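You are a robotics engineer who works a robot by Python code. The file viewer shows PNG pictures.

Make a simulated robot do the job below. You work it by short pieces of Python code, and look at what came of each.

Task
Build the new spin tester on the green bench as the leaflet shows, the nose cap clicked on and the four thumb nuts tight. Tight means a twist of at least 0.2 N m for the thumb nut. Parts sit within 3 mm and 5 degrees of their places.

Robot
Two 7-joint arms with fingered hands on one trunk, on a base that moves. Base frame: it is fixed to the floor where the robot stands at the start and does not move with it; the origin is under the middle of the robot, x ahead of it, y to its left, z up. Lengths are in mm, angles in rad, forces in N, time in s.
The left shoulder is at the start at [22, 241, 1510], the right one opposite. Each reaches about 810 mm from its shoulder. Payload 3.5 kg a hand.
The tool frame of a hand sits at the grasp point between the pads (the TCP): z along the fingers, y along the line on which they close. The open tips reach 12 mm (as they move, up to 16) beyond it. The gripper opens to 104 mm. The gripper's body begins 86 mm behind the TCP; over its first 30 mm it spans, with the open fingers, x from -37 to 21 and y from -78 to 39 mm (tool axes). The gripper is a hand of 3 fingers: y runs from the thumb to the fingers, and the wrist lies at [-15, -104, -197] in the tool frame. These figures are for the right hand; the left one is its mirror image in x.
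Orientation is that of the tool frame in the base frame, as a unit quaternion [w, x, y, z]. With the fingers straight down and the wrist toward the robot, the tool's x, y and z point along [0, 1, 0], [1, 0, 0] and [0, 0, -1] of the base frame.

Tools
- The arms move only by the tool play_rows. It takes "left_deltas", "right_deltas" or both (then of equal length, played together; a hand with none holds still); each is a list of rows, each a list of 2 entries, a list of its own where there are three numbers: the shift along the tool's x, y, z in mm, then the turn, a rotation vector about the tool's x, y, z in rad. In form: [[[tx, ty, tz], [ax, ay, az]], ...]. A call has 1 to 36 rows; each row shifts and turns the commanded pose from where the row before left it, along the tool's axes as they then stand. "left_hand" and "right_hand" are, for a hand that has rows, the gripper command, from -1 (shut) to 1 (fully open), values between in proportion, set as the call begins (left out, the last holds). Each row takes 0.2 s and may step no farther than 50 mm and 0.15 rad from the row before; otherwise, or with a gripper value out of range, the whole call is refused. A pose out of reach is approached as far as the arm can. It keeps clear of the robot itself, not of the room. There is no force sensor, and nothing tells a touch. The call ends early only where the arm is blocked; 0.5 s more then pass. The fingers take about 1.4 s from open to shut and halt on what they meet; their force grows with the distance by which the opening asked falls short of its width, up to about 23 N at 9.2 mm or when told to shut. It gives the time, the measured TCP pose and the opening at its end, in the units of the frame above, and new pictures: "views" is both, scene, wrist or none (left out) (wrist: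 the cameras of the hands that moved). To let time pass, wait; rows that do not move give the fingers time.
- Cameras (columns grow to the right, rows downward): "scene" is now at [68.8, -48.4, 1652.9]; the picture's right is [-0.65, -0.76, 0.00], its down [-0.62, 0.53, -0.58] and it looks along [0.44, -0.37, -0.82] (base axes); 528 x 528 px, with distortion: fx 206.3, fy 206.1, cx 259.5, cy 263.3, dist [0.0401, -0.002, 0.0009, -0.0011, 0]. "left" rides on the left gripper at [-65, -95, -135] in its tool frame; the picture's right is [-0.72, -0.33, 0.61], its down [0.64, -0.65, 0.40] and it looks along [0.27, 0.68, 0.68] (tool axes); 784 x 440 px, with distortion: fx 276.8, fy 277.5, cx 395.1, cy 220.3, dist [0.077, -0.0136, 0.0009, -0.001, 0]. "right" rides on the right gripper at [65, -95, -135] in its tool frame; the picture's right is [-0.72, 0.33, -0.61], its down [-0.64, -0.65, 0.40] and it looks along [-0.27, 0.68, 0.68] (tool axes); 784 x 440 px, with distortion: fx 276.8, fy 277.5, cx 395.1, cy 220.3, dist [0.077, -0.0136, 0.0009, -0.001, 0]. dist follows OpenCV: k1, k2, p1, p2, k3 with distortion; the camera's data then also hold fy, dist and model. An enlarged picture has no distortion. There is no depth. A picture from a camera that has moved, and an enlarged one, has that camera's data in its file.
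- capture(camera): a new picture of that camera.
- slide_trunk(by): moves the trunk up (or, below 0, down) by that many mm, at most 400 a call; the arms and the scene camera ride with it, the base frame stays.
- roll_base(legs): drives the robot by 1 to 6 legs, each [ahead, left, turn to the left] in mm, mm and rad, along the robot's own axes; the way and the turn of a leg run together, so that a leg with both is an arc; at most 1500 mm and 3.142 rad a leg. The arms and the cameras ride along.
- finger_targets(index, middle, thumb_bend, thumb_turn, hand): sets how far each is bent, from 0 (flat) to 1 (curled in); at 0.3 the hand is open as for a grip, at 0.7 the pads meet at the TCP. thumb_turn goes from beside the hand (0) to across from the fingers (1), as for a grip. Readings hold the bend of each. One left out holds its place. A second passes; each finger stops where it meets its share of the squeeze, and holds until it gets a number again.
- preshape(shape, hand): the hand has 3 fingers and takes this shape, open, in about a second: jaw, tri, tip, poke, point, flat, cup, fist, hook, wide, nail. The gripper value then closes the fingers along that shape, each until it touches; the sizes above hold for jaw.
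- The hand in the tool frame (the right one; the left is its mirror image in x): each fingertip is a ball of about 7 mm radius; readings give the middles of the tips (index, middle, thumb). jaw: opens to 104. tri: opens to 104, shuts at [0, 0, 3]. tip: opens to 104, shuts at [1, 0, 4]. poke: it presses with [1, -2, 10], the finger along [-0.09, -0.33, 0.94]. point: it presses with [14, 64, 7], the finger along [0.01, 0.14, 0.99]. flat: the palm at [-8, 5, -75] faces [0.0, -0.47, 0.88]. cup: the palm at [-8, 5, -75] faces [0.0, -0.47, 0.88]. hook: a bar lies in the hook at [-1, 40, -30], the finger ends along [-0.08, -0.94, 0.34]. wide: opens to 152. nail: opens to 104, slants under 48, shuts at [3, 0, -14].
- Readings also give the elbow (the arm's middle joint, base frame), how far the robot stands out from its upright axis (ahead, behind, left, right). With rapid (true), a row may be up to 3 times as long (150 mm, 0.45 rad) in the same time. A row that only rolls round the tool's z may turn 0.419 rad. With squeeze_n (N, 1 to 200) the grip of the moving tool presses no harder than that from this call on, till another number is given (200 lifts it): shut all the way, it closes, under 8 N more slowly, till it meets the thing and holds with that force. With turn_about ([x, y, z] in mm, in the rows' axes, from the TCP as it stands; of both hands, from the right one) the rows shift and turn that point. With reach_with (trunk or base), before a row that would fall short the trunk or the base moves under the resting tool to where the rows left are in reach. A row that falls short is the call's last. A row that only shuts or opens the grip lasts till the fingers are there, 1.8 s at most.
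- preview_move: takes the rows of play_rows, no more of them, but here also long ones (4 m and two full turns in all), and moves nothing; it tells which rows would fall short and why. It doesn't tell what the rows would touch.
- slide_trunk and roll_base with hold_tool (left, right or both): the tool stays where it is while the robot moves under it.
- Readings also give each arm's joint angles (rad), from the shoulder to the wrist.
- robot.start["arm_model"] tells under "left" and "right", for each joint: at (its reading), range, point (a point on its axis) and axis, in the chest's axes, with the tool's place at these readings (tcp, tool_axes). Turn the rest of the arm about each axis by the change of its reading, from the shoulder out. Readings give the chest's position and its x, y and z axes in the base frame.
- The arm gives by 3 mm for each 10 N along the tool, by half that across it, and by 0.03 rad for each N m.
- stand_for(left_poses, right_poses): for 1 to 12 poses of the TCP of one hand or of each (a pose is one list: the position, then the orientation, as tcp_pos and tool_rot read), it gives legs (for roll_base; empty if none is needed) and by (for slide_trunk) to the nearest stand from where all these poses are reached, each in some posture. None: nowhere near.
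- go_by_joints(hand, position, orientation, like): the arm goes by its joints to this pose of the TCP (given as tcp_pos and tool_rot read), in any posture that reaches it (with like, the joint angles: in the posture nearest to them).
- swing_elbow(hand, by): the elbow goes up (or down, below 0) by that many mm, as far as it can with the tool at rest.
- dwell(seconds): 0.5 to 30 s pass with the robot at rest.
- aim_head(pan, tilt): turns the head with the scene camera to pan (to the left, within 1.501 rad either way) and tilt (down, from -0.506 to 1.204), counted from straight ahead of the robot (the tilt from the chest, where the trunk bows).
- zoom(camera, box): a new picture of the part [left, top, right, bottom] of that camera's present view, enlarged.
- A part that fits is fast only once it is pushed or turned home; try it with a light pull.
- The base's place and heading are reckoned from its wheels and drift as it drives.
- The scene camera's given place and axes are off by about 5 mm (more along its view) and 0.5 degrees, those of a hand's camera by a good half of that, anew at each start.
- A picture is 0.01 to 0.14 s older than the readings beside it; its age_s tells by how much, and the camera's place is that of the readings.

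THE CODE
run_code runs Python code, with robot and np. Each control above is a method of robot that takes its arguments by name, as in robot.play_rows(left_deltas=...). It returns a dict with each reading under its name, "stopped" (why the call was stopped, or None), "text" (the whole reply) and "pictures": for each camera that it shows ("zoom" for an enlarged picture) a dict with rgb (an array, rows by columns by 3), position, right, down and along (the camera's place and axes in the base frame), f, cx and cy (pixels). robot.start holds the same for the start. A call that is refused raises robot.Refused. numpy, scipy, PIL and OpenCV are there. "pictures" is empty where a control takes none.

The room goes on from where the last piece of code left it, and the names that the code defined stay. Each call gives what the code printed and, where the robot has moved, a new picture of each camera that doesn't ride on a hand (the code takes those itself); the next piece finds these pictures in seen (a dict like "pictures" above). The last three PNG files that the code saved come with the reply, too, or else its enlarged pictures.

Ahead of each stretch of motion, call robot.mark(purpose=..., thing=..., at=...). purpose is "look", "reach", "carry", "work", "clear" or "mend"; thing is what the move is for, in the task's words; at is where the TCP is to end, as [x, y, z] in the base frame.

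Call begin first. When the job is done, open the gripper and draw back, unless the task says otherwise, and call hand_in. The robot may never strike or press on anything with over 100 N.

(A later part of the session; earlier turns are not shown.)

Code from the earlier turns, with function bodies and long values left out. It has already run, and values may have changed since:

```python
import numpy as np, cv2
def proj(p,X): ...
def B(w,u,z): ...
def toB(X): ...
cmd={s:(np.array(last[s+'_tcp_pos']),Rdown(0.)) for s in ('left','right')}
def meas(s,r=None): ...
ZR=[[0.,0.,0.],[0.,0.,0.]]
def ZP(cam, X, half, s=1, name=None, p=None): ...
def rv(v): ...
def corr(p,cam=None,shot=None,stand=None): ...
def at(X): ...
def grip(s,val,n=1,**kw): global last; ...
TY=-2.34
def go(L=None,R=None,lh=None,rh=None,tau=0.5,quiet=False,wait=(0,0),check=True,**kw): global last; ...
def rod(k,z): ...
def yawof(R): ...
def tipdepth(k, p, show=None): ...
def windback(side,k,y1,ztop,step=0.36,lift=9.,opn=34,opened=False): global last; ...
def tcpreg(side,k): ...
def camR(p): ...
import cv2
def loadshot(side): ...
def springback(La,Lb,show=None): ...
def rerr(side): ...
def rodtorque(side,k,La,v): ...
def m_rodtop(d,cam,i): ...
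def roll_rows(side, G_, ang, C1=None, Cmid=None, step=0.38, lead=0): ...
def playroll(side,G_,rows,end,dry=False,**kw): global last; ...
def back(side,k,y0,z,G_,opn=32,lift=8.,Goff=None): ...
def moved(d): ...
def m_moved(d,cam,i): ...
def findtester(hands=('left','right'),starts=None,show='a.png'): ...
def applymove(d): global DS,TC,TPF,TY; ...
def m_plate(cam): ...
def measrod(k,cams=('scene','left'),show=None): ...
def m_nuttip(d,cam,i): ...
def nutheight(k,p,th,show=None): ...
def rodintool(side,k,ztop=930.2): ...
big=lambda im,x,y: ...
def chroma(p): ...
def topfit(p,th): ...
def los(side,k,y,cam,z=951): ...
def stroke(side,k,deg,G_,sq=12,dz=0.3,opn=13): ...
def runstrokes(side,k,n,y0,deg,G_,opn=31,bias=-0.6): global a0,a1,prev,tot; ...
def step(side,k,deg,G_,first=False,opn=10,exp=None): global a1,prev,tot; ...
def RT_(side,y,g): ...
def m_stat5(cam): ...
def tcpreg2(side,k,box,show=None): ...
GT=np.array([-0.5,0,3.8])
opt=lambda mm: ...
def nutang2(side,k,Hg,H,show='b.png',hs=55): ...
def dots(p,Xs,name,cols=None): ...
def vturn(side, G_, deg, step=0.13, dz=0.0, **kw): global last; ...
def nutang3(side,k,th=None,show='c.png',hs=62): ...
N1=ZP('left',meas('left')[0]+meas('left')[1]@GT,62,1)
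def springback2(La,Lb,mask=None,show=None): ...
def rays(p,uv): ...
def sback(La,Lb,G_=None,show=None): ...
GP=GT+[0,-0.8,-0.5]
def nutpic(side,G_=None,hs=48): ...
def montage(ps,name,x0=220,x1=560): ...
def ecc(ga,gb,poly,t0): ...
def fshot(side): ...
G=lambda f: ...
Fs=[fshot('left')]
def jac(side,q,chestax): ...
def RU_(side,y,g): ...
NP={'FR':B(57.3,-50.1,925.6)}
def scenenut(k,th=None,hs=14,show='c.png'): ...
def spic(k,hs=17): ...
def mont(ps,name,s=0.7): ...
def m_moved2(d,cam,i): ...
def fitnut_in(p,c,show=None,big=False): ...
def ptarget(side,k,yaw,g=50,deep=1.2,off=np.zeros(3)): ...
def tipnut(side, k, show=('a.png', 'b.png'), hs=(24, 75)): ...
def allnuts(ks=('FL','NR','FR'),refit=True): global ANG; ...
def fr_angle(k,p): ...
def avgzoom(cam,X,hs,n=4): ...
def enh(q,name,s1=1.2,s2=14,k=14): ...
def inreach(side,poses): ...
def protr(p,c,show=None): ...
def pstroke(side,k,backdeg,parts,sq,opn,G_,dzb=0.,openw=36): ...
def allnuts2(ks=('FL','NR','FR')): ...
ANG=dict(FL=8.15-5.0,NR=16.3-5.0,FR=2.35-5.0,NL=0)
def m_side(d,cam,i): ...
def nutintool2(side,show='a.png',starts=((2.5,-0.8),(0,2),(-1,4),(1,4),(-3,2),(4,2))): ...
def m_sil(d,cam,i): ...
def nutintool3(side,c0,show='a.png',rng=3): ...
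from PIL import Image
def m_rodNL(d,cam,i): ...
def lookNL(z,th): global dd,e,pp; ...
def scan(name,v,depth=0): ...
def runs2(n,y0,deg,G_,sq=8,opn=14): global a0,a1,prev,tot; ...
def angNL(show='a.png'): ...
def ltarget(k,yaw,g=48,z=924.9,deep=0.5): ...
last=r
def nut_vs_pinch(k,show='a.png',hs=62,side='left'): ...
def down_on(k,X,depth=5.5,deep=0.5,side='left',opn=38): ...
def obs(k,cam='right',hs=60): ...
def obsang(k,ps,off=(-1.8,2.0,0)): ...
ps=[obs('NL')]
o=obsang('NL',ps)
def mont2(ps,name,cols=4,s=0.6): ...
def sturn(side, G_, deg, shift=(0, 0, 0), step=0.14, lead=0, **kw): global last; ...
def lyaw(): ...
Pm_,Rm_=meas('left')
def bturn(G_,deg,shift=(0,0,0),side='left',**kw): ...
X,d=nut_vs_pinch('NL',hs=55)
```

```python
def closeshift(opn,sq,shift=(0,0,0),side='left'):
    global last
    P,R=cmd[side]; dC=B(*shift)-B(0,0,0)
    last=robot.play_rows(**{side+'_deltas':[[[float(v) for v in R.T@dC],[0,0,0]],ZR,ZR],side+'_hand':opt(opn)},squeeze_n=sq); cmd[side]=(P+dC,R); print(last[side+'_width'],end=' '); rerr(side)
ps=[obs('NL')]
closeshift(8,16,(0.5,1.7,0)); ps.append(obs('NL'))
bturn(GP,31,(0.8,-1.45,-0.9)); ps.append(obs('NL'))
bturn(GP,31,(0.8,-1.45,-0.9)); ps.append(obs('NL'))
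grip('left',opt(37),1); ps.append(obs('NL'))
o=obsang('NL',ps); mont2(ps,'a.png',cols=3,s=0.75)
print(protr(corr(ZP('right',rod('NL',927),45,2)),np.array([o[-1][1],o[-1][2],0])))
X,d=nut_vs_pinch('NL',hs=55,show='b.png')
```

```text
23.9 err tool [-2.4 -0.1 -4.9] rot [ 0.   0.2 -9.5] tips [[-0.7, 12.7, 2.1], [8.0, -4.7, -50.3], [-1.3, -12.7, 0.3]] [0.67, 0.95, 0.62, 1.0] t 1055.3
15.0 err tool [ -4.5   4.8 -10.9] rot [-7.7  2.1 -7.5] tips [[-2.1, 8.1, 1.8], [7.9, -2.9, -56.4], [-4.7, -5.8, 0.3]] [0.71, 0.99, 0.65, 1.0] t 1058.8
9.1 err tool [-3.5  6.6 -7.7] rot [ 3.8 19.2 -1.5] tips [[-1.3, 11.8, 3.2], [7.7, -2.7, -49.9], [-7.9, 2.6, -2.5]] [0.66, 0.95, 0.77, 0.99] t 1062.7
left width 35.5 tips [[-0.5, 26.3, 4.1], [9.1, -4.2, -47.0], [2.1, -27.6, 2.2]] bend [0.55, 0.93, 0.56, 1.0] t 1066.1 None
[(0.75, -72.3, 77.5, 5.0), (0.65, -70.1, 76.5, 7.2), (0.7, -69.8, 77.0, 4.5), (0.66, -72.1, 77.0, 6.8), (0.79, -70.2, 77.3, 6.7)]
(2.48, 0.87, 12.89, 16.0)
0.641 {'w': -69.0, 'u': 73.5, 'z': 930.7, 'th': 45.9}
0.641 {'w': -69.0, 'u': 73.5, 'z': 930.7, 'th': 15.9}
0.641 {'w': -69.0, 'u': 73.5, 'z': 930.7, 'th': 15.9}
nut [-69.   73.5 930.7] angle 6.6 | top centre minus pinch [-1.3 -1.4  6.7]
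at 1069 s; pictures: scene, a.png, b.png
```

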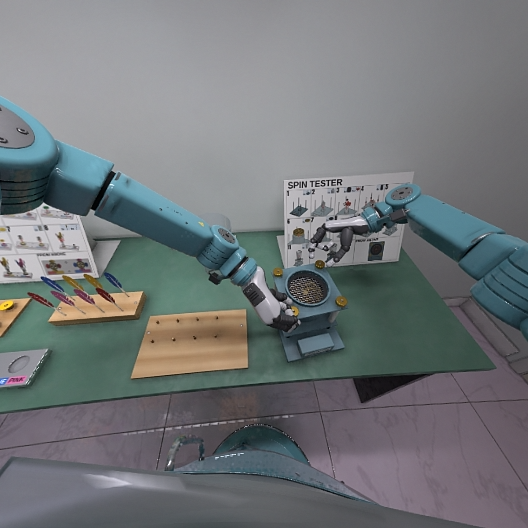

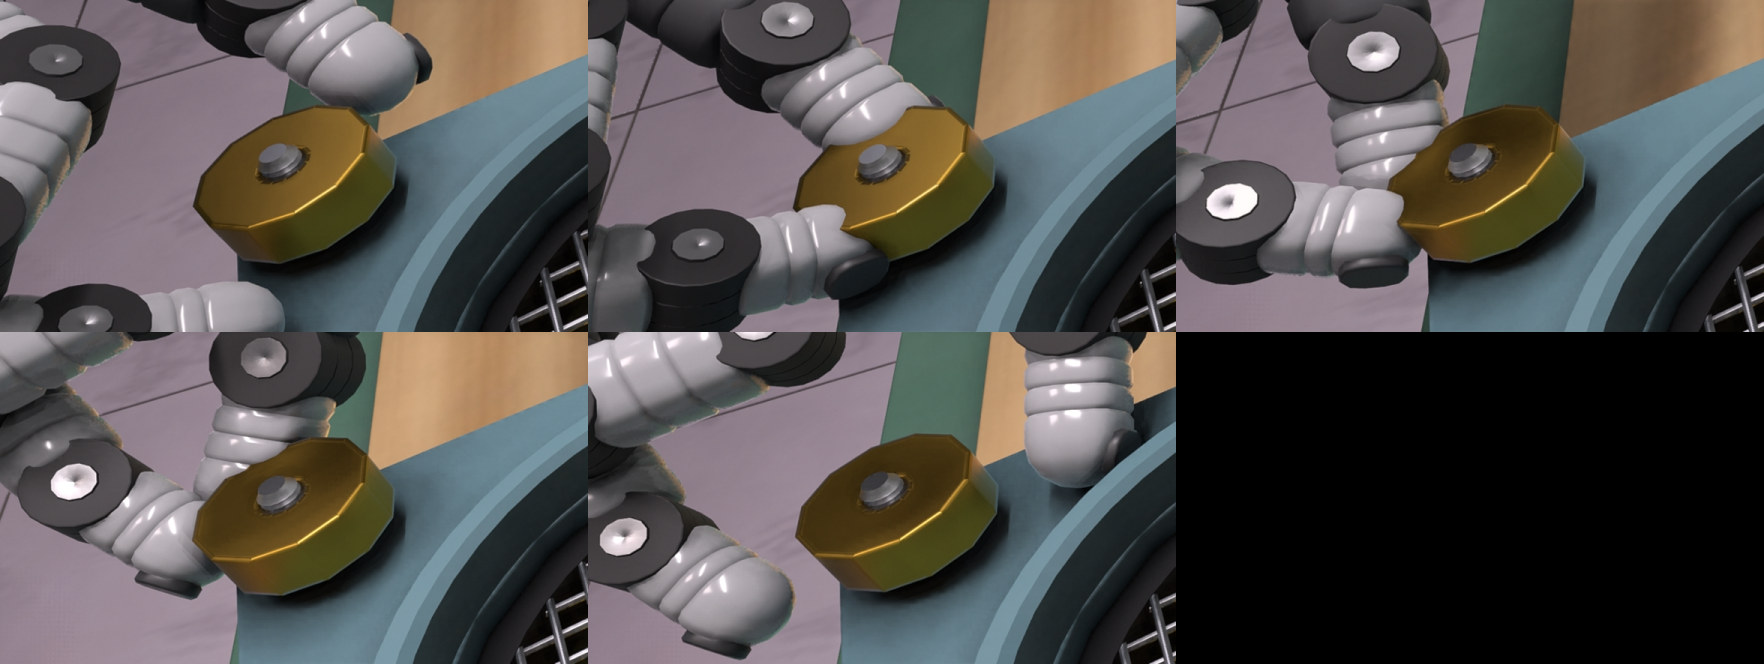

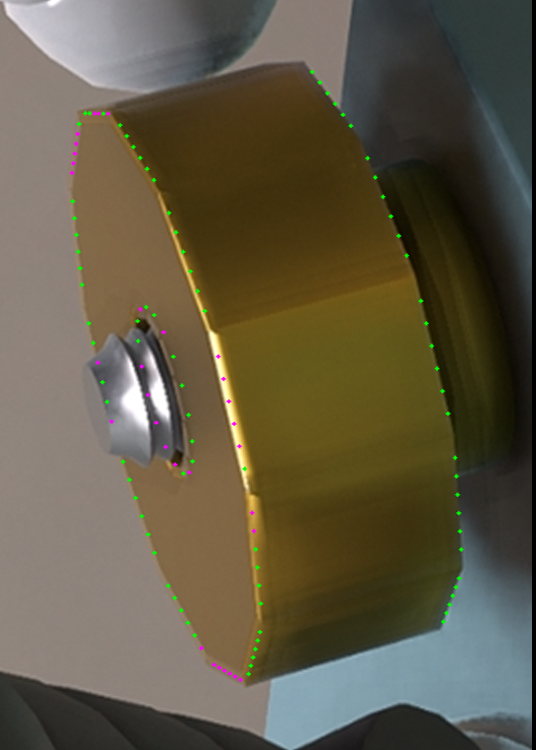

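```python
def shots(): return {k:ZP('scene',rod(k,927),14,2) for k in ('FL','NR','FR','NL')}
sh0=shots(); rN0=ZP('right',rod('NL',927),45,2)
P,R=cmd['left']
last=robot.play_rows(left_deltas=[[[float(v) for v in R.T@np.array([0,0,4.])],[0,0,0]],ZR]); cmd['left']=(P+[0,0,4],R); rerr('left')
sh1=shots(); rN1=ZP('right',rod('NL',927),45,2)
def evalshots(sh,upd=False):
    out={}
    for k,p in sh.items():
        p=corr(p); s_,w_,u_,th=fitnut_in(p,toB(NP[k]),big=True); h=protr(p,np.array([w_,u_,0])); out[k]=(float(w_),float(u_),h[3],h[0],float(s_))
        if upd and s_>0.5: NP[k]=B(w_,u_,925.3)
    y=np.degrees(np.arctan2(out['FR'][1]-out['NR'][1],out['FR'][0]-out['NR'][0])) if 'FR' in out and 'NR' in out and min(out['FR'][4],out['NR'][4])>0.5 else TY
    print(' | '.join('%s (%.1f,%.1f) s%.2f ang %.1f (%+.1f) pr %.2f'%(k,v[0],v[1],v[4],(v[2]-y)%30,((v[2]-y)-ANG[k]+15)%30-15,v[3]) for k,v in out.items()),'heading %.1f'%y)
    if upd:
        for k,v in out.items():
            if v[4]>0.5: ANG[k]=(v[2]-y)%30
    return out
evalshots(sh0); evalshots(sh1)
for p in (rN0,rN1): print(protr(corr(p),toB(NP['NL'])+[-1.5,1,0]))
```

```text
err tool [ 0.   1.4 -1.6] rot [-2.2 -0.8 -1.8] tips [[-0.5, 26.3, 4.1], [9.1, -4.2, -47.0], [-0.1, -26.2, 3.5]] [0.55, 0.93, 0.56, 1.0] t 1069.4
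FL (49.1,95.4) s0.73 ang 9.8 (+6.5) pr 2.82 | NR (-50.2,-42.0) s0.73 ang 25.4 (+8.0) pr 2.39 | FR (68.0,-22.9) s0.69 ang 10.9 (+9.8) pr 2.74 | NL (-69.1,76.4) s0.43 ang 7.1 (-6.8) pr 2.48 heading 9.2
FL (49.4,95.3) s0.69 ang 9.8 (+6.5) pr 2.38 | NR (-50.2,-42.1) s0.72 ang 25.7 (+8.3) pr 2.20 | FR (68.3,-23.1) s0.64 ang 11.1 (+10.0) pr 2.27 | NL (-69.0,76.3) s0.36 ang 7.1 (-6.8) pr 2.29 heading 9.1
(2.48, 0.86, 12.89, 16.0)
(2.26, 0.86, 12.92, 16.2)
at 1069 s; pictures: scene, 3610_zoom.png, 3612_zoom.png, 3614_zoom.png
```

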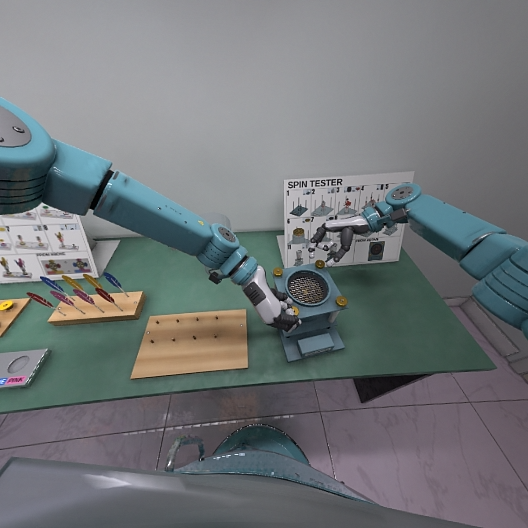

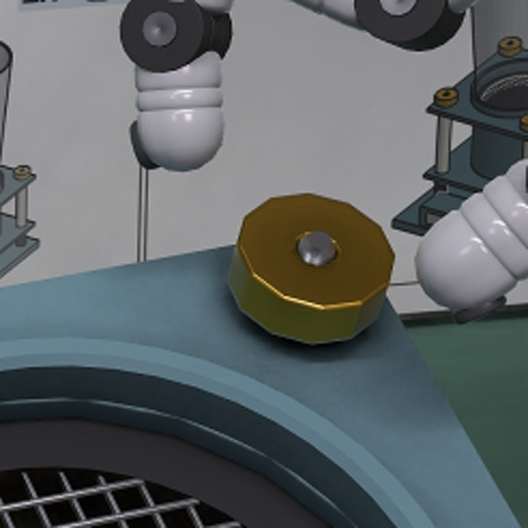

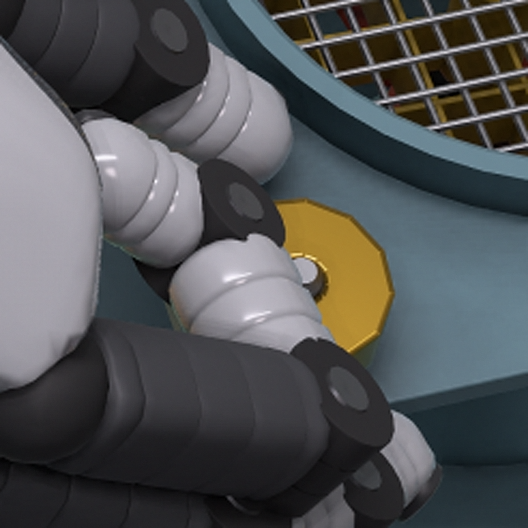

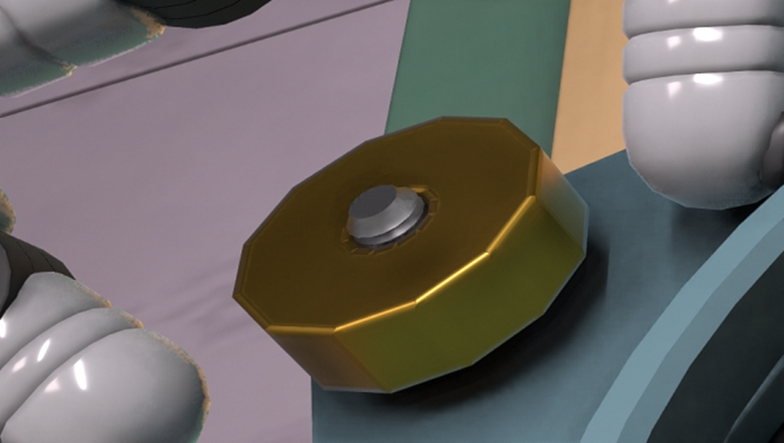

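```python
evalshots(sh1,upd=True); ANG['NL']=7.0
bturn(GP,-62,(-0.4,2.6,0.2))
X,d=nut_vs_pinch('NL',hs=55)
def mode(k='FL'): return protr(corr(ZP('scene',rod(k,927),14,2)),toB(NP[k]))[0]
print(mode())
```

```text
FL (49.4,95.3) s0.69 ang 9.8 (+6.5) pr 2.38 | NR (-50.2,-42.1) s0.72 ang 25.7 (+8.3) pr 2.20 | FR (68.3,-23.1) s0.64 ang 11.1 (+10.0) pr 2.27 | NL (-69.0,76.3) s0.36 ang 7.1 (-6.8) pr 2.29 heading 9.1
36.5 err tool [ 0.6 -0.  -0.7] rot [ 2.7 -1.6 -1.1] tips [[-0.5, 26.3, 4.1], [9.1, -4.2, -47.0], [-0.1, -26.2, 3.5]] [0.55, 0.93, 0.56, 1.0] t 1071.6
0.7 {'w': -69.1, 'u': 76.7, 'z': 930.6, 'th': 15.7}
0.7 {'w': -69.1, 'u': 76.7, 'z': 930.6, 'th': 15.7}
0.699 {'w': -69.1, 'u': 76.7, 'z': 930.6, 'th': 15.7}
nut [-69.1  76.7 930.6] angle 6.4 | top centre minus pinch [-1.4 -0.5  3.1]
2.36
at 1072 s; pictures: scene, a.png
```

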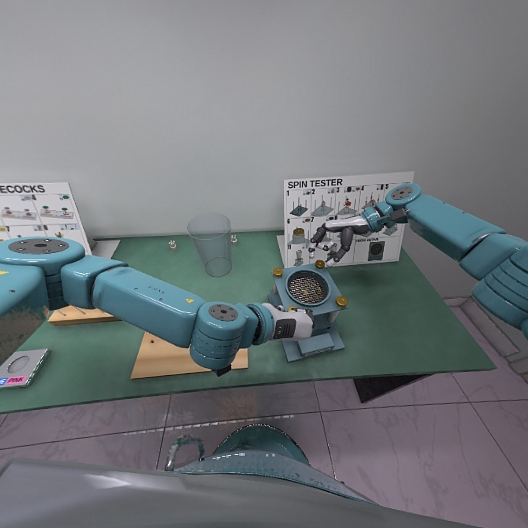

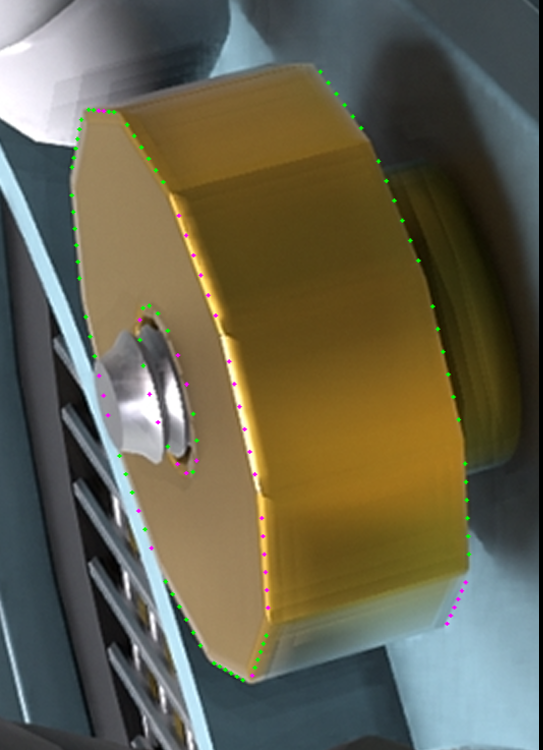

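```python
ps=[obs('NL')]; ms=[]
closeshift(11,200,(-1.1,-0.5,-1.3)); ps.append(obs('NL')); ms.append(ZP('scene',rod('FL',927),14,2))
for i in range(3):
    bturn(GP,17.5,(0.1,-1.0,-0.45),step=0.13); ps.append(obs('NL')); ms.append(ZP('scene',rod('FL',927),14,2))
grip('left',opt(35),1); ps.append(obs('NL'))
o=obsang('NL',ps); mont2(ps,'a.png',cols=3,s=0.75)
print([protr(corr(p),toB(NP['FL']))[0] for p in ms])
X,d=nut_vs_pinch('NL',hs=55,show='b.png')
```

```text
22.1 err tool [ 1.4  0.9 -2.7] rot [-6.1 -1.8 -7.1] tips [[-5.9, 11.6, 2.3], [9.4, -3.2, -50.5], [1.2, -15.4, 2.4]] [0.68, 0.95, 0.62, 1.0] t 1072.7
16.9 err tool [-0.1  0.8 -3.8] rot [-4.3 -3.4  1.5] tips [[-2.1, 11.6, 4.0], [7.5, -2.2, -57.7], [1.2, -15.4, 2.4]] [0.66, 1.0, 0.63, 1.0] t 1074.5
15.4 err tool [ 0.7  0.  -2.3] rot [-5.8  0.6  8.1] tips [[-1.2, 13.9, 4.1], [7.8, -1.4, -58.8], [-2.1, -13.8, 2.5]] [0.64, 1.0, 0.63, 1.0] t 1075.7
!!! clock: 1077.4
left_tcp_pos: [436.6, -587.0, 929.4]
left_tool_rot: [0.277, 0.669, -0.624, 0.295]
left_width: 12.0
left_shape: tip
left_bend: [0.7, 1.0, 0.65, 1.0]
left_fingertips: [[-2.4, 7.8, 2.5], [7.8, -1.4, -58.8], [-2.2, -11.2, 2.7]]
left_joint angles: [1.941, 0.372, -2.386, 1.901, 0.398, 0.377, -0.14]
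left_elbow: [565.8, -243.4, 1263.0]
right_tcp_pos: [543.3, -729.5, 950.6]
right_tool_rot: [-0.335, 0.449, 0.807, 0.186]
right_width: 38.3
right_shape: tip
right_bend: [0.56, 0.93, 0.55, 1.0]
right_fingertips: [[0.5, 24.6, 4.8], [-8.0, -3.2, -47.0], [-0.4, -25.9, 2.4]]
right_joint angles: [1.379, 0.374, -1.328, 0.644, 2.279, -1.436, -0.639]
right_elbow: [273.4, -829.5, 1130.5]
left joints allow a turn about the tool's z of: [1.571, -2.269]
trunk travel left (down, up): [-309.0, 445.0]
robot x, y, heading: [106.2, -387.6, -0.458]
stands out: [655.0, 240.0, 402.0, 389.0]
chest position: [147.5, -405.7, 1215.5]
chest axes: [[0.8899, -0.44, -0.12], [0.4432, 0.8964, -0.0003], [0.1077, -0.053, 0.9928]]
head pan, tilt: [0.101, 0.848]
stopped in row 4 (left hand): the arm was blocked; the commanded pose is now the measured one
Traceback (most recent call last):
  File "code480", line 4, in <module>
    bturn(GP,17.5,(0.1,-1.0,-0.45),step=0.13); ps.append(obs('NL')); ms.append(ZP('scene',rod('FL',927),14,2))
    ~~~~~^^^^^^^^^^^^^^^^^^^^^^^^^^^^^^^^^^^^
  File "code476", line 3, in bturn
    sturn(side,G_,deg,R2.T@dC,**kw)
    ~~~~~^^^^^^^^^^^^^^^^^^^^^^^^^^
  File "code475", line 11, in sturn
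    if r['stopped']: print('!!!',r['text']); raise RuntimeError('stopped')
                                             ^^^^^^^^^^^^^^^^^^^^^^^^^^^^^
RuntimeError: stopped
at 1077 s; pictures: scene, 3635_zoom.png, 3639_zoom.png, 3641_zoom.png
```

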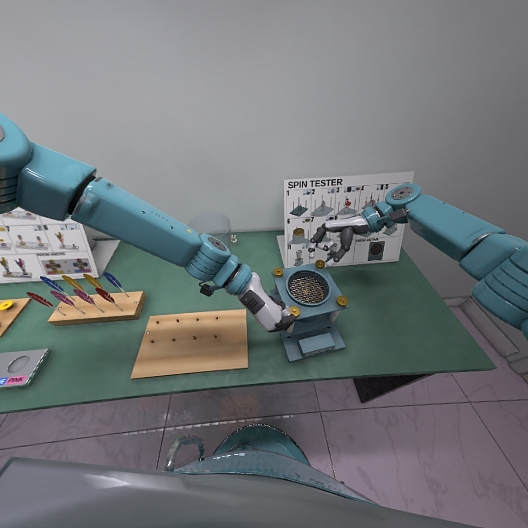

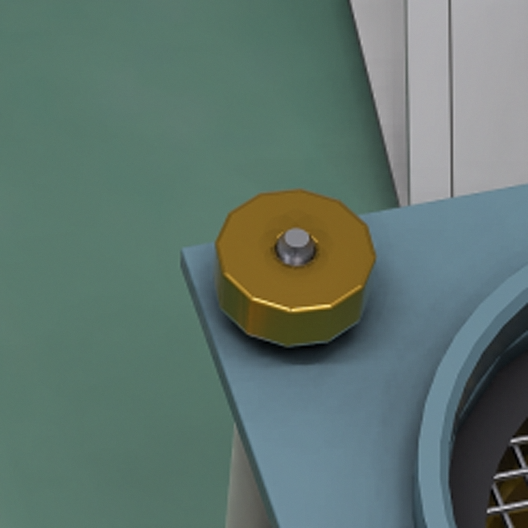

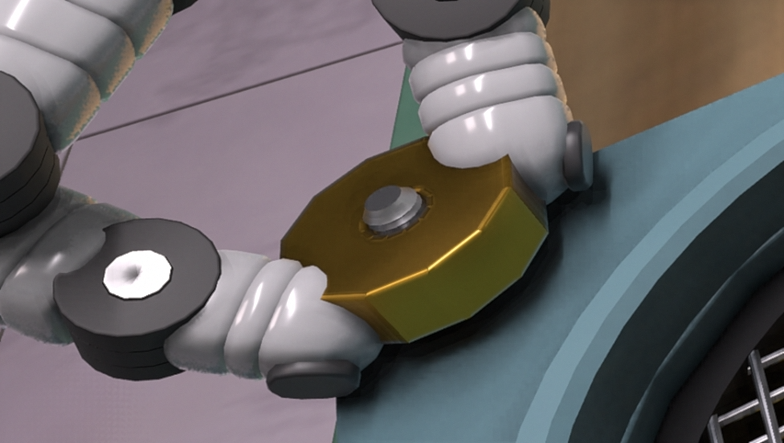

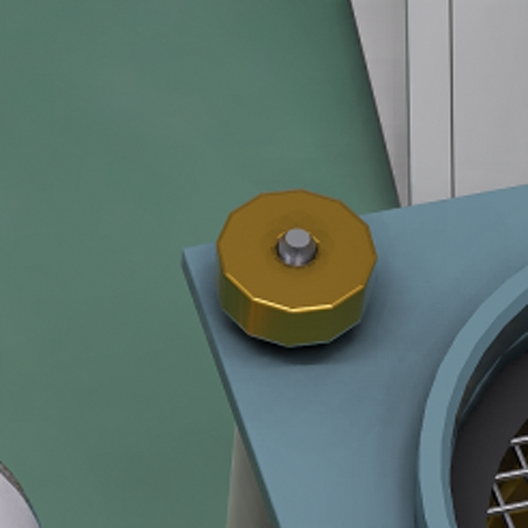

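```python
ps.append(obs('NL')); ms.append(ZP('scene',rod('FL',927),14,2))
cmd['left']=meas('left'); print(toB(cmd['left'][0]),lyaw())
grip('left',opt(35),1); ps.append(obs('NL')); ms.append(ZP('scene',rod('FL',927),14,2))
o=obsang('NL',ps); mont2(ps,'a.png',cols=3,s=0.75)
print([protr(corr(p),toB(NP['FL']))[0] for p in ms])
X,d=nut_vs_pinch('NL',hs=55,show='b.png')
evalshots(shots());
```

```text
[-75.2  85.4 929.4] -159.88133669046672
left width 35.2 tips [[-0.1, 25.7, 4.2], [8.4, -4.0, -46.5], [-0.1, -26.0, 3.6]] bend [0.56, 0.93, 0.56, 1.0] t 1078.7 None
[(0.7, -70.6, 77.4, 7.8), (0.64, -70.6, 77.1, 13.0), (0.64, -70.0, 77.2, 12.9), (0.68, -70.3, 77.2, 13.3), (0.67, -70.0, 74.6, 17.2), (0.74, -71.0, 75.6, 16.4)]
[2.74, 2.72, 2.71, 2.75, 2.44]
0.274 {'w': -67.1, 'u': 82.7, 'z': 931.2, 'th': 15.9}
0.268 {'w': -67.1, 'u': 82.0, 'z': 931.0, 'th': -10.2}
0.267 {'w': -67.1, 'u': 82.8, 'z': 931.2, 'th': 16.0}
nut [-67.1  82.7 931.2] angle 6.6 | top centre minus pinch [5.9 2.8 3.4]
FL (48.8,94.5) s0.72 ang 10.3 (+0.5) pr 2.44 | NR (-49.5,-43.8) s0.69 ang 0.8 (+5.1) pr 2.29 | FR (68.8,-23.7) s0.65 ang 12.3 (+1.2) pr 2.42 | NL (-69.3,74.5) s0.44 ang 16.6 (+9.6) pr 2.23 heading 9.6
at 1079 s; pictures: scene, a.png, b.png
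```

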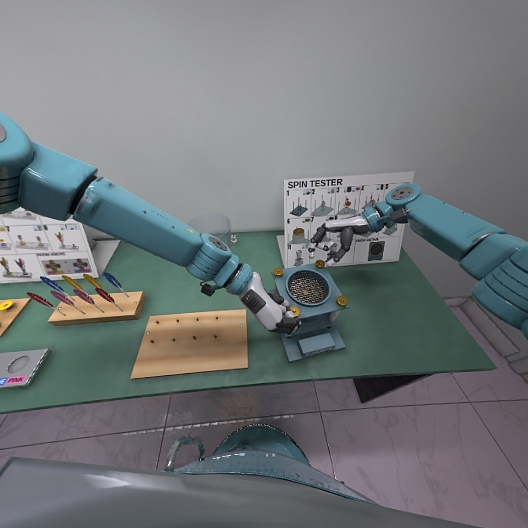

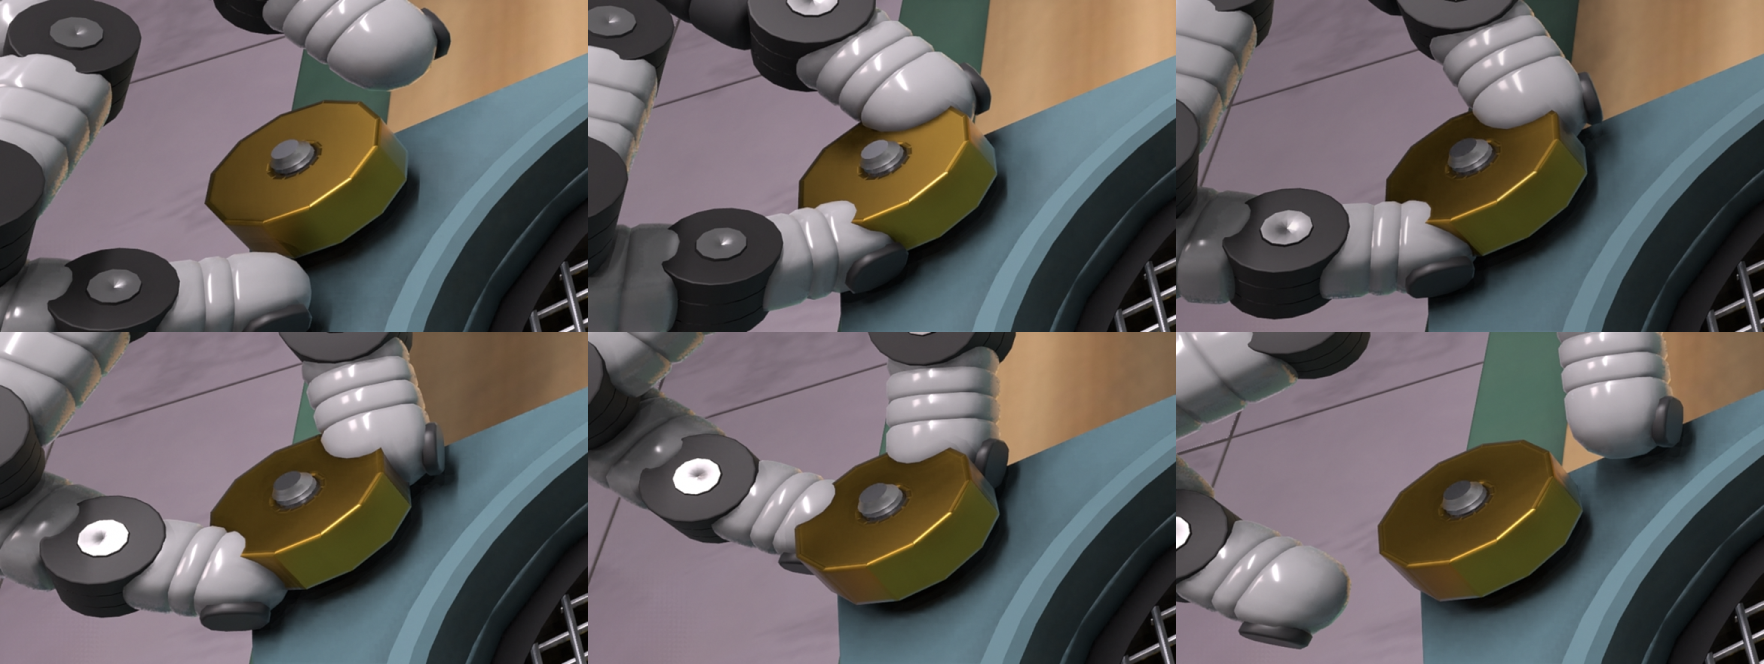

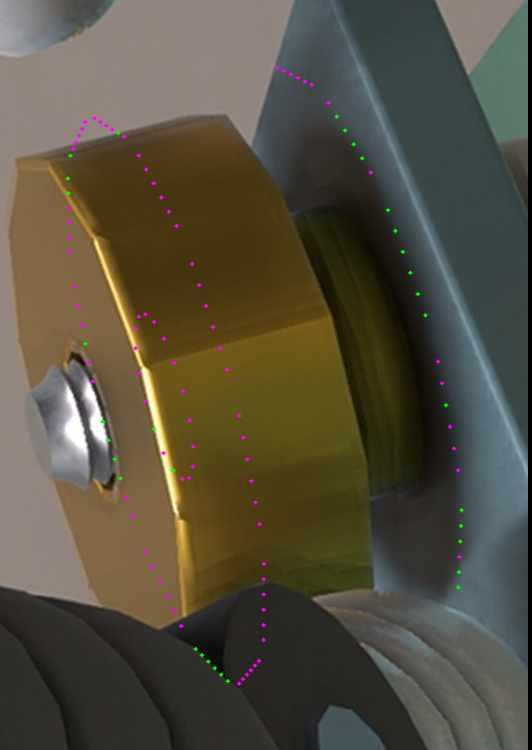

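```python
def shift(a,b,box):
    x0,y0,x1,y1=box
    f=lambda p: cv2.GaussianBlur(cv2.cvtColor(p['rgb'],cv2.COLOR_RGB2GRAY).astype(np.float32),(0,0),1.5)
    A,Bm=f(a),f(b); T=A[y0:y1,x0:x1]; m=30
    r=cv2.matchTemplate(Bm[max(y0-m,0):y1+m,max(x0-m,0):x1+m],T,cv2.TM_CCOEFF_NORMED); j,i=np.unravel_index(r.argmax(),r.shape)
    sub=lambda v:(v[0]-v[2])/(2*(v[0]-2*v[1]+v[2]))
    dx=i+(sub(r[j,i-1:i+2]) if 0<i<r.shape[1]-1 else 0)+max(x0-m,0)-x0; dy=j+(sub(r[j-1:j+2,i]) if 0<j<r.shape[0]-1 else 0)+max(y0-m,0)-y0
    return round(float(dx),1),round(float(dy),1),round(float(r.max()),2)
im=np.hstack([sh0['FL']['rgb'],sh1['FL']['rgb']]); im=cv2.resize(im,None,fx=0.85,fy=0.85); Image.fromarray(im).save('a.png')
im=np.hstack([sh0['NR']['rgb'],sh1['NR']['rgb']]); im=cv2.resize(im,None,fx=0.85,fy=0.85); Image.fromarray(im).save('b.png')
im=np.hstack([rN0['rgb'],rN1['rgb']]); im=cv2.resize(im,None,fx=0.6,fy=0.6); Image.fromarray(im).save('c.png')
print(sh0['FL']['rgb'].shape, sh0['FL']['f'])
```

```text
(1056, 1056, 3) 6792.4
at 1079 s; pictures: a.png, b.png, c.png
```

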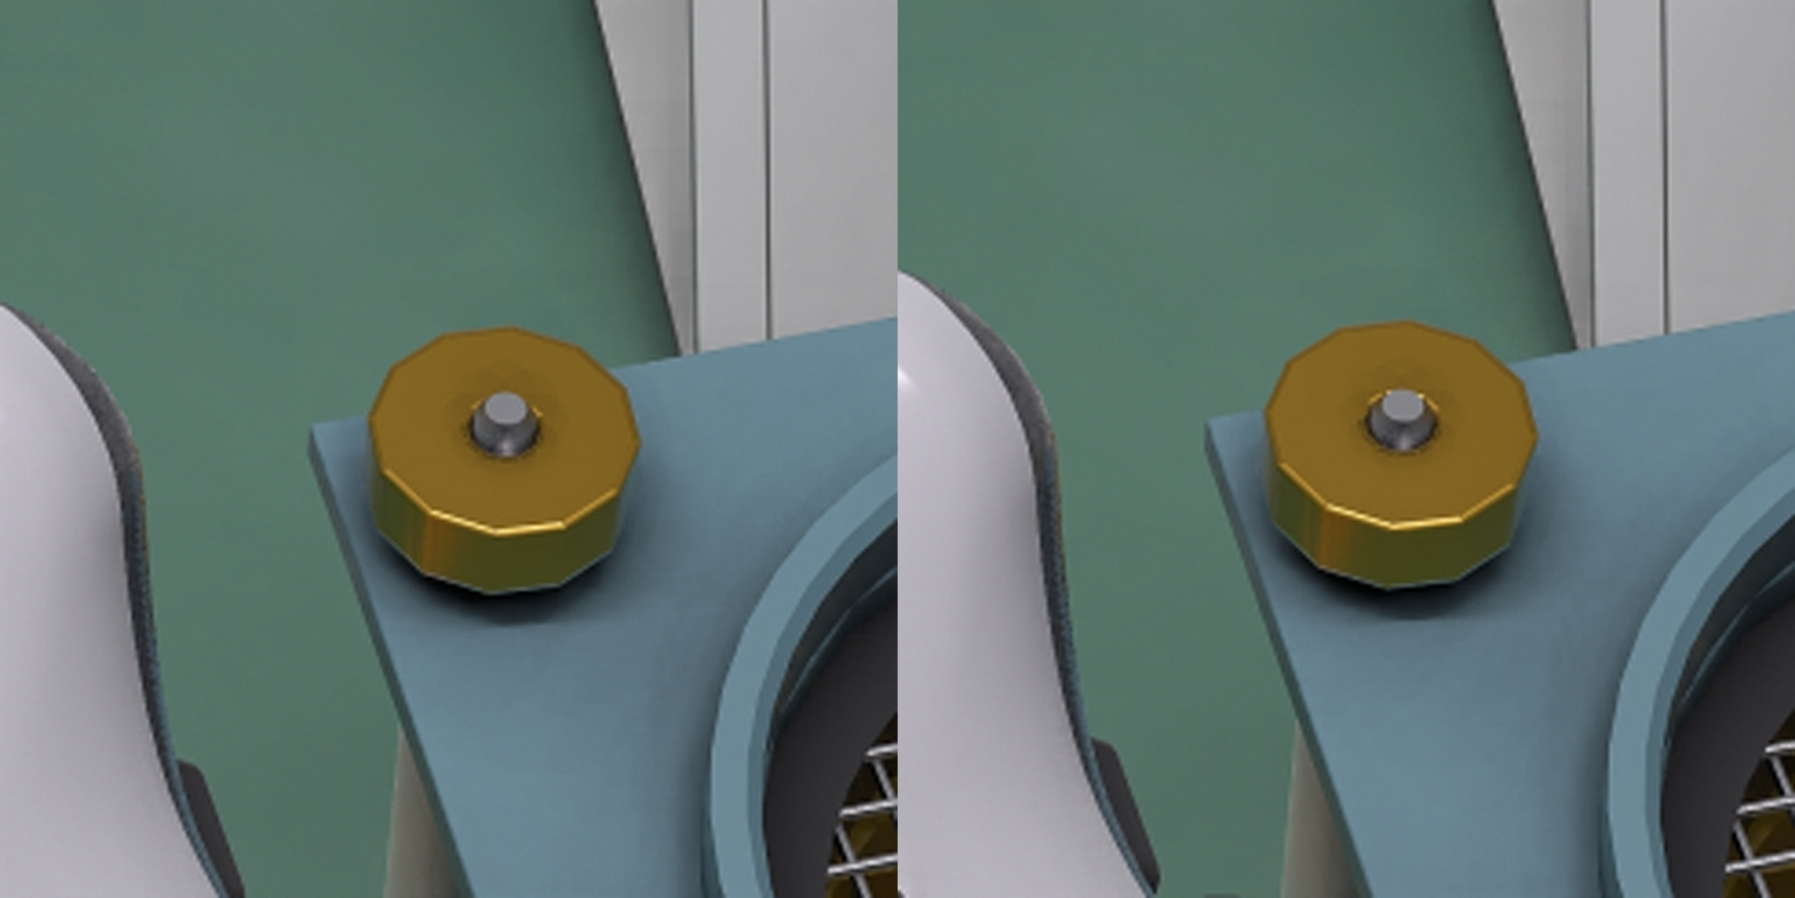

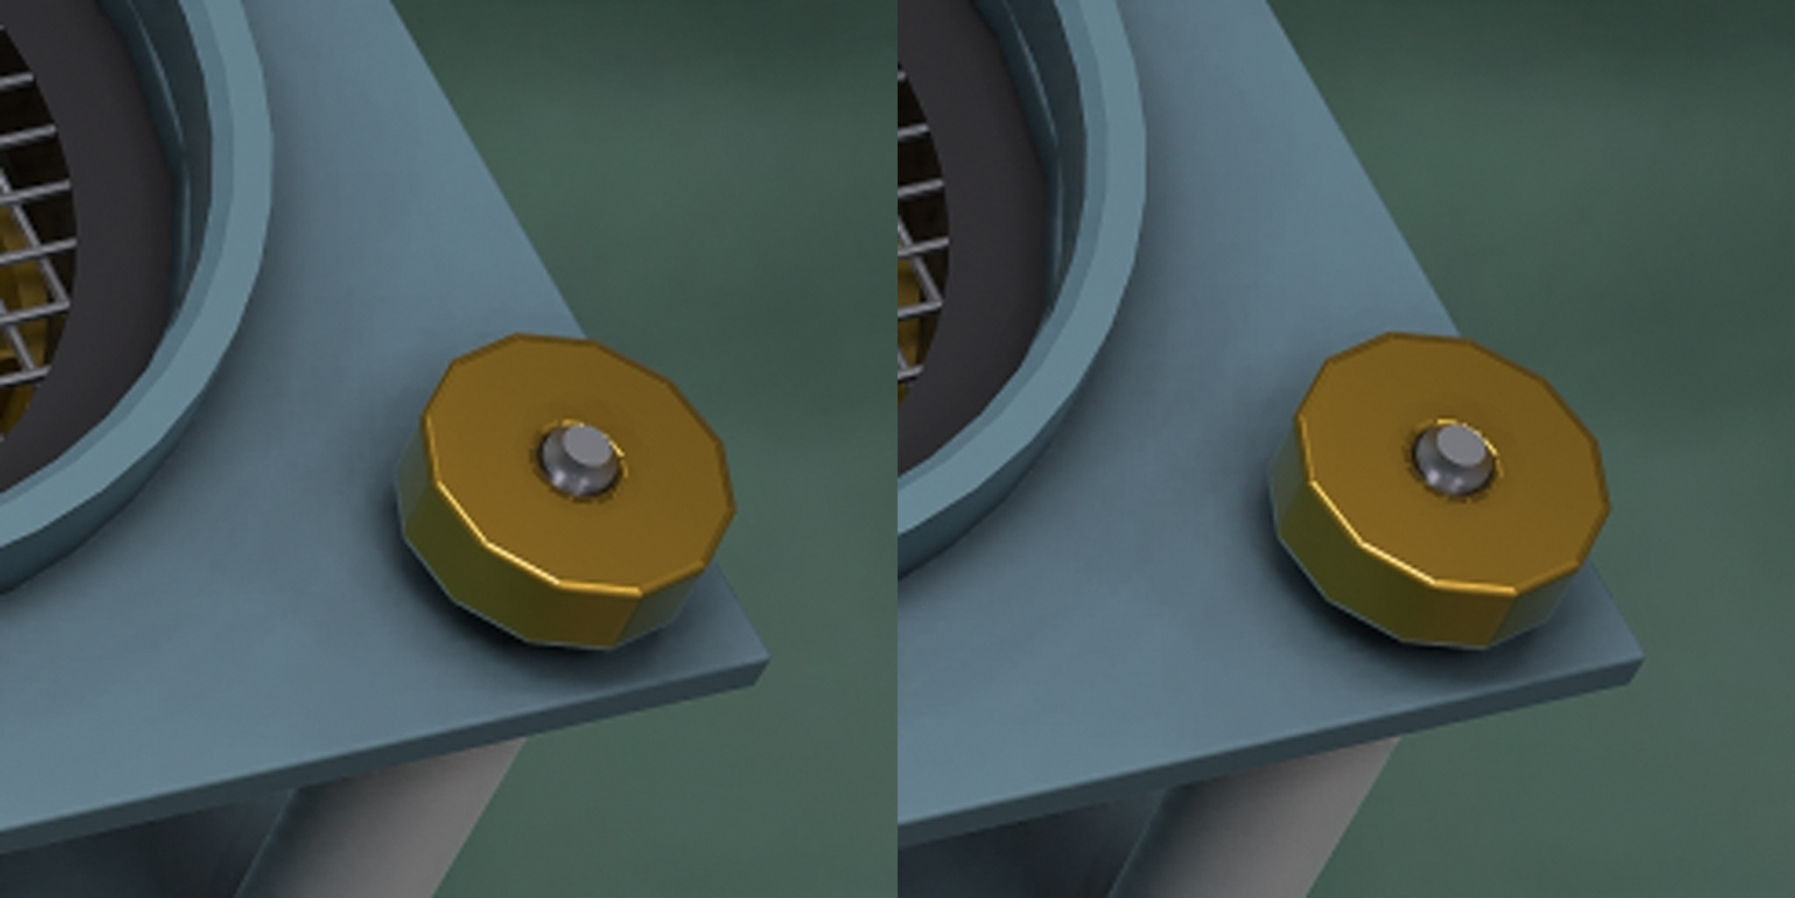

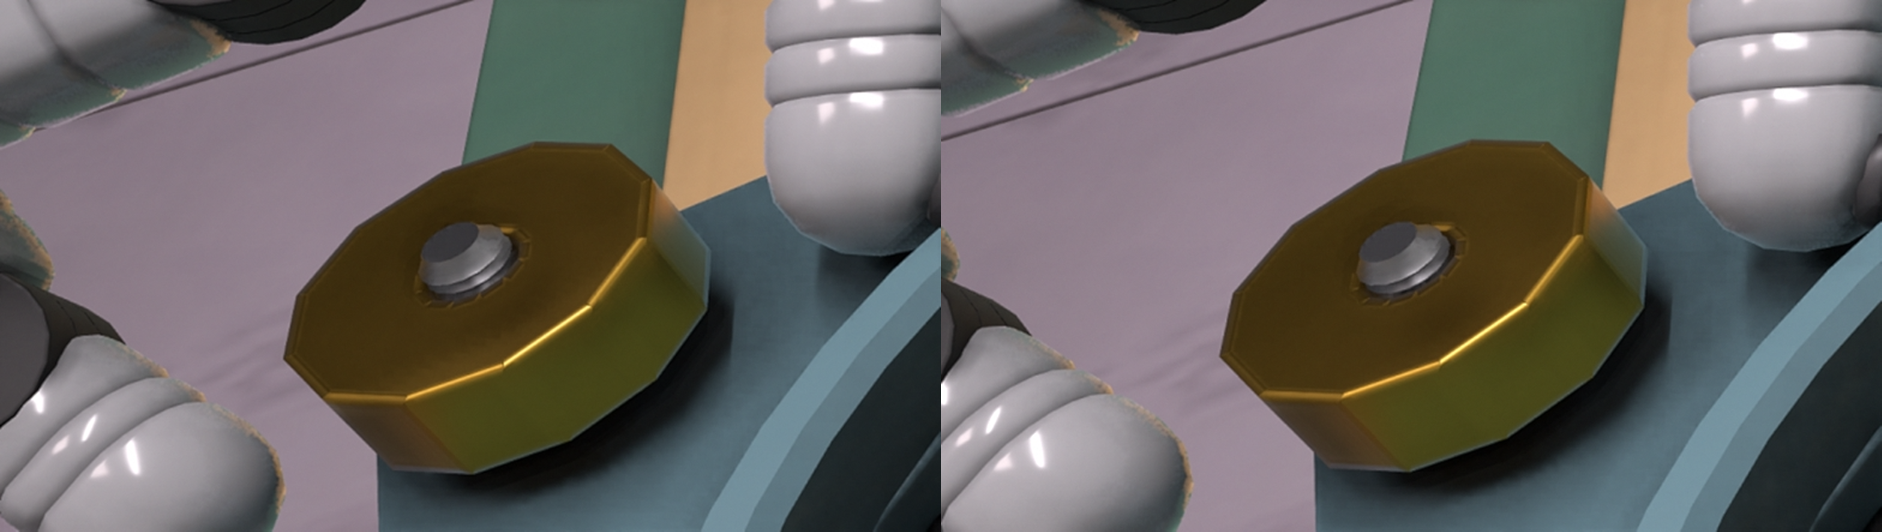

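```python
a,b=sh0['FL'],sh1['FL']
print('FL tip',shift(a,b,(570,462,622,502)),'nut',shift(a,b,(470,570,700,640)),'plate corner',shift(a,b,(345,470,425,580)),'collar',shift(a,b,(830,560,1020,800)),'mesh',shift(a,b,(970,880,1025,1020)))
a,b=sh0['NR'],sh1['NR']
print('NR tip',shift(a,b,(662,498,722,550)),'nut',shift(a,b,(560,620,800,720)),'plate corner',shift(a,b,(840,720,930,830)),'collar',shift(a,b,(100,350,330,600)),'mesh',shift(a,b,(31,150,90,450)))
a,b=rN0,rN1
print('NL tip',shift(a,b,(705,365,805,430)),'nut',shift(a,b,(800,470,1050,640)),'collar',shift(a,b,(1300,450,1530,780)))
print('px per mm of height in FL picture',np.ravel(proj(sh0['FL'],rod('FL',917)))-np.ravel(proj(sh0['FL'],rod('FL',916))),np.ravel(proj(sh0['NR'],rod('NR',917)))-np.ravel(proj(sh0['NR'],rod('NR',916))),np.ravel(proj(rN0,rod('NL',917)))-np.ravel(proj(rN0,rod('NL',916))))
```

```text
FL tip (-0.4, -4.1, 0.94) nut (-1.1, -6.6, 0.99) plate corner (-1.2, -5.6, 0.99) collar (-0.1, -5.3, 1.0) mesh (0.3, -3.3, 0.99)
NR tip (-27.4, -0.9, 0.95) nut (-27.2, -0.8, 1.0) plate corner (-26.3, -1.8, 1.0) collar (-27.9, -2.7, 1.0) mesh (-30.0, -1.2, 0.99)
NL tip (-4.7, 0.1, 0.99) nut (-7.1, -4.0, 0.98) collar (-12.0, 4.0, 1.0)
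px per mm of height in FL picture [ 0.7 -7.4] [ 3.7 -6.9] [-11.7 -13. ]
at 1079 s; pictures: none, as the robot has not moved
```

```python
print(N1['read'] if len(str(N1['read']))<1500 else str(N1['read'])[:1500])
for F in Fs: print(F['r']['clock'],F['r']['left_width'],F['r']['left_fingertips'],F['r']['left_bend'])
ims=[N1]+[F['n'] for F in Fs]
mont2([dict(rgb=cv2.resize(p['rgb'],(784,440))) for p in ims],'a.png',cols=3,s=0.8)
```

```text
{'stopped': None, 'text': "clock: 798.3\nleft_tcp_pos: [558.0, -642.2, 929.8]\nleft_tool_rot: [-0.15, 0.847, 0.341, 0.378]\nleft_width: 8.5\nleft_shape: tip\nleft_bend: [0.66, 1.0, 0.65, 1.0]\nleft_fingertips: [[-1.2, 11.2, 3.6], [8.7, -2.7, -58.2], [-0.4, -14.5, 3.2]]\nleft_joint angles: [1.351, -0.197, -1.667, 1.309, 0.309, -1.843, 0.813]\nleft_elbow: [478.8, -400.3, 1112.2]\nright_tcp_pos: [415.3, -850.5, 974.7]\nright_tool_rot: [0.001, 0.431, 0.902, 0.001]\nright_width: 37.4\nright_shape: wide\nright_bend: [0.56, 0.56, 0.56, 1.0]\nright_fingertips: [[6.4, 25.3, 3.8], [-10.7, 24.6, 4.2], [0.7, -26.4, 2.9]]\nright_joint angles: [1.861, 1.164, -1.916, 1.759, 2.039, -0.852, -0.761]\nright_elbow: [72.2, -934.2, 1225.4]\nleft joints allow a turn about the tool's z of: [1.571, -0.524]\ntrunk travel left (down, up): [-307.0, 447.0]\nrobot x, y, heading: [106.2, -387.5, -0.458]\nstands out: [546.0, 240.0, 302.0, 576.0]\nchest position: [147.6, -406.8, 1213.0]\nchest axes: [[0.89, -0.4397, -0.1207], [0.443, 0.8965, 0.0002], [0.1081, -0.0536, 0.9927]]\nhead pan, tilt: [0.101, 0.848]", 'clock': 798.3, 'left_tcp_pos': [558.0, -642.2, 929.8], 'left_tool_rot': [-0.15, 0.847, 0.341, 0.378], 'left_width': 8.5, 'left_shape': 'tip', 'left_bend': [0.66, 1.0, 0.65, 1.0], 'left_fingertips': [[-1.2, 11.2, 3.6], [8.7, -2.7, -58.2], [-0.4, -14.5, 3.2]],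 'left_joint angles': [1.351, -0.197, -1.667, 1.309, 0.309, -1.843, 0.813], 'left_elbow': [478.8, -400.3, 1112.2], 'right_tcp_pos': [415.3, -850.5
848.2 17.4 [[-2.1, 12.3, 2.6], [9.4, -3.0, -55.8], [-0.2, -14.9, 1.8]] [0.66, 0.99, 0.63, 1.0]
849.1 17.1 [[-2.1, 12.3, 2.6], [9.6, -2.1, -58.5], [-1.1, -14.2, 1.8]] [0.66, 1.0, 0.63, 1.0]
850.2 16.8 [[-0.6, 13.3, 4.4], [9.6, -2.1, -58.5], [-1.4, -13.2, 1.8]] [0.65, 1.0, 0.63, 1.0]
851.4 13.7 [[-0.3, 11.7, 4.7], [9.6, -2.1, -58.5], [-1.2, -13.1, 2.8]] [0.66, 1.0, 0.65, 1.0]
at 1079 s; pictures: a.png
```

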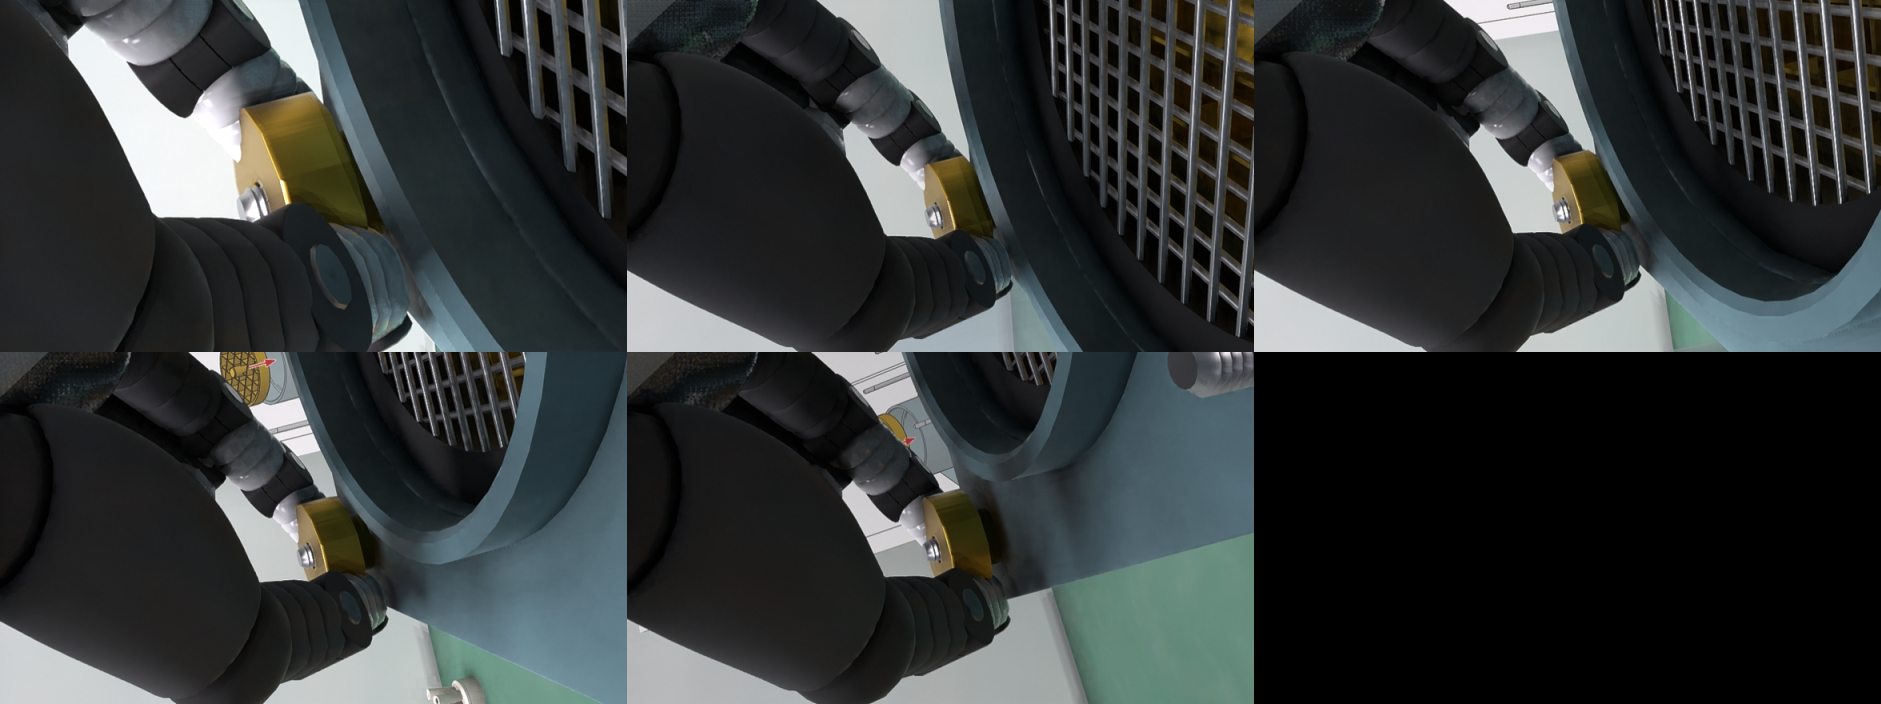

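```python
evalshots(shots(),upd=True); NP['NL']=B(-69.3,74.5,925.3); ANG['NL']=16.5
def gopinch(Xp,yaw,g=48,n=3,opn=None,v=30,om=0.65):
    # move the pinch centre to Xp (commanded) while turning about the vertical to the given yaw
    P,R=cmd['left']; C=P+R@GT; y0=lyaw(); w=[]
    for i in range(1,n+1):
        f=i/n; Ri=RT_('left',y0+(yaw-y0)*f,g); w.append((C*(1-f)+Xp*f-Ri@GT,Ri,v,om))
    go(w,None,tau=0.3,quiet=True,**({} if opn is None else dict(lh=opt(opn)))); rerr('left')
robot.mark(purpose='reach',thing='near-left thumb nut',at=at(NP['NL']))
gopinch(B(-68.9,74.9,926.3),-107)
X,d=nut_vs_pinch('NL',hs=55); print(mode())
```

```text
FL (48.8,94.5) s0.71 ang 10.2 (+0.4) pr 2.44 | NR (-49.5,-43.8) s0.70 ang 0.6 (+4.9) pr 2.29 | FR (68.8,-23.7) s0.66 ang 12.3 (+1.2) pr 2.41 | NL (-69.3,74.5) s0.45 ang 16.7 (+9.7) pr 2.24 heading 9.6
9 rows: ['every row is in reach']
err tool [4.4 3.2 0.4] rot [-6.  -2.8  2.3] tips [[-0.1, 23.6, 4.6], [8.4, -4.0, -46.5], [-0.1, -26.0, 3.6]] [0.56, 0.93, 0.56, 1.0] t 1080.9
0.697 {'w': -69.6, 'u': 74.1, 'z': 930.9, 'th': -3.7}
0.697 {'w': -69.6, 'u': 74.1, 'z': 930.9, 'th': -3.7}
0.697 {'w': -69.6, 'u': 74.1, 'z': 930.9, 'th': -3.7}
nut [-69.6  74.1 930.9] angle 17.0 | top centre minus pinch [-2.8  3.2  1.6]
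2.45
at 1081 s; pictures: scene, a.png
```

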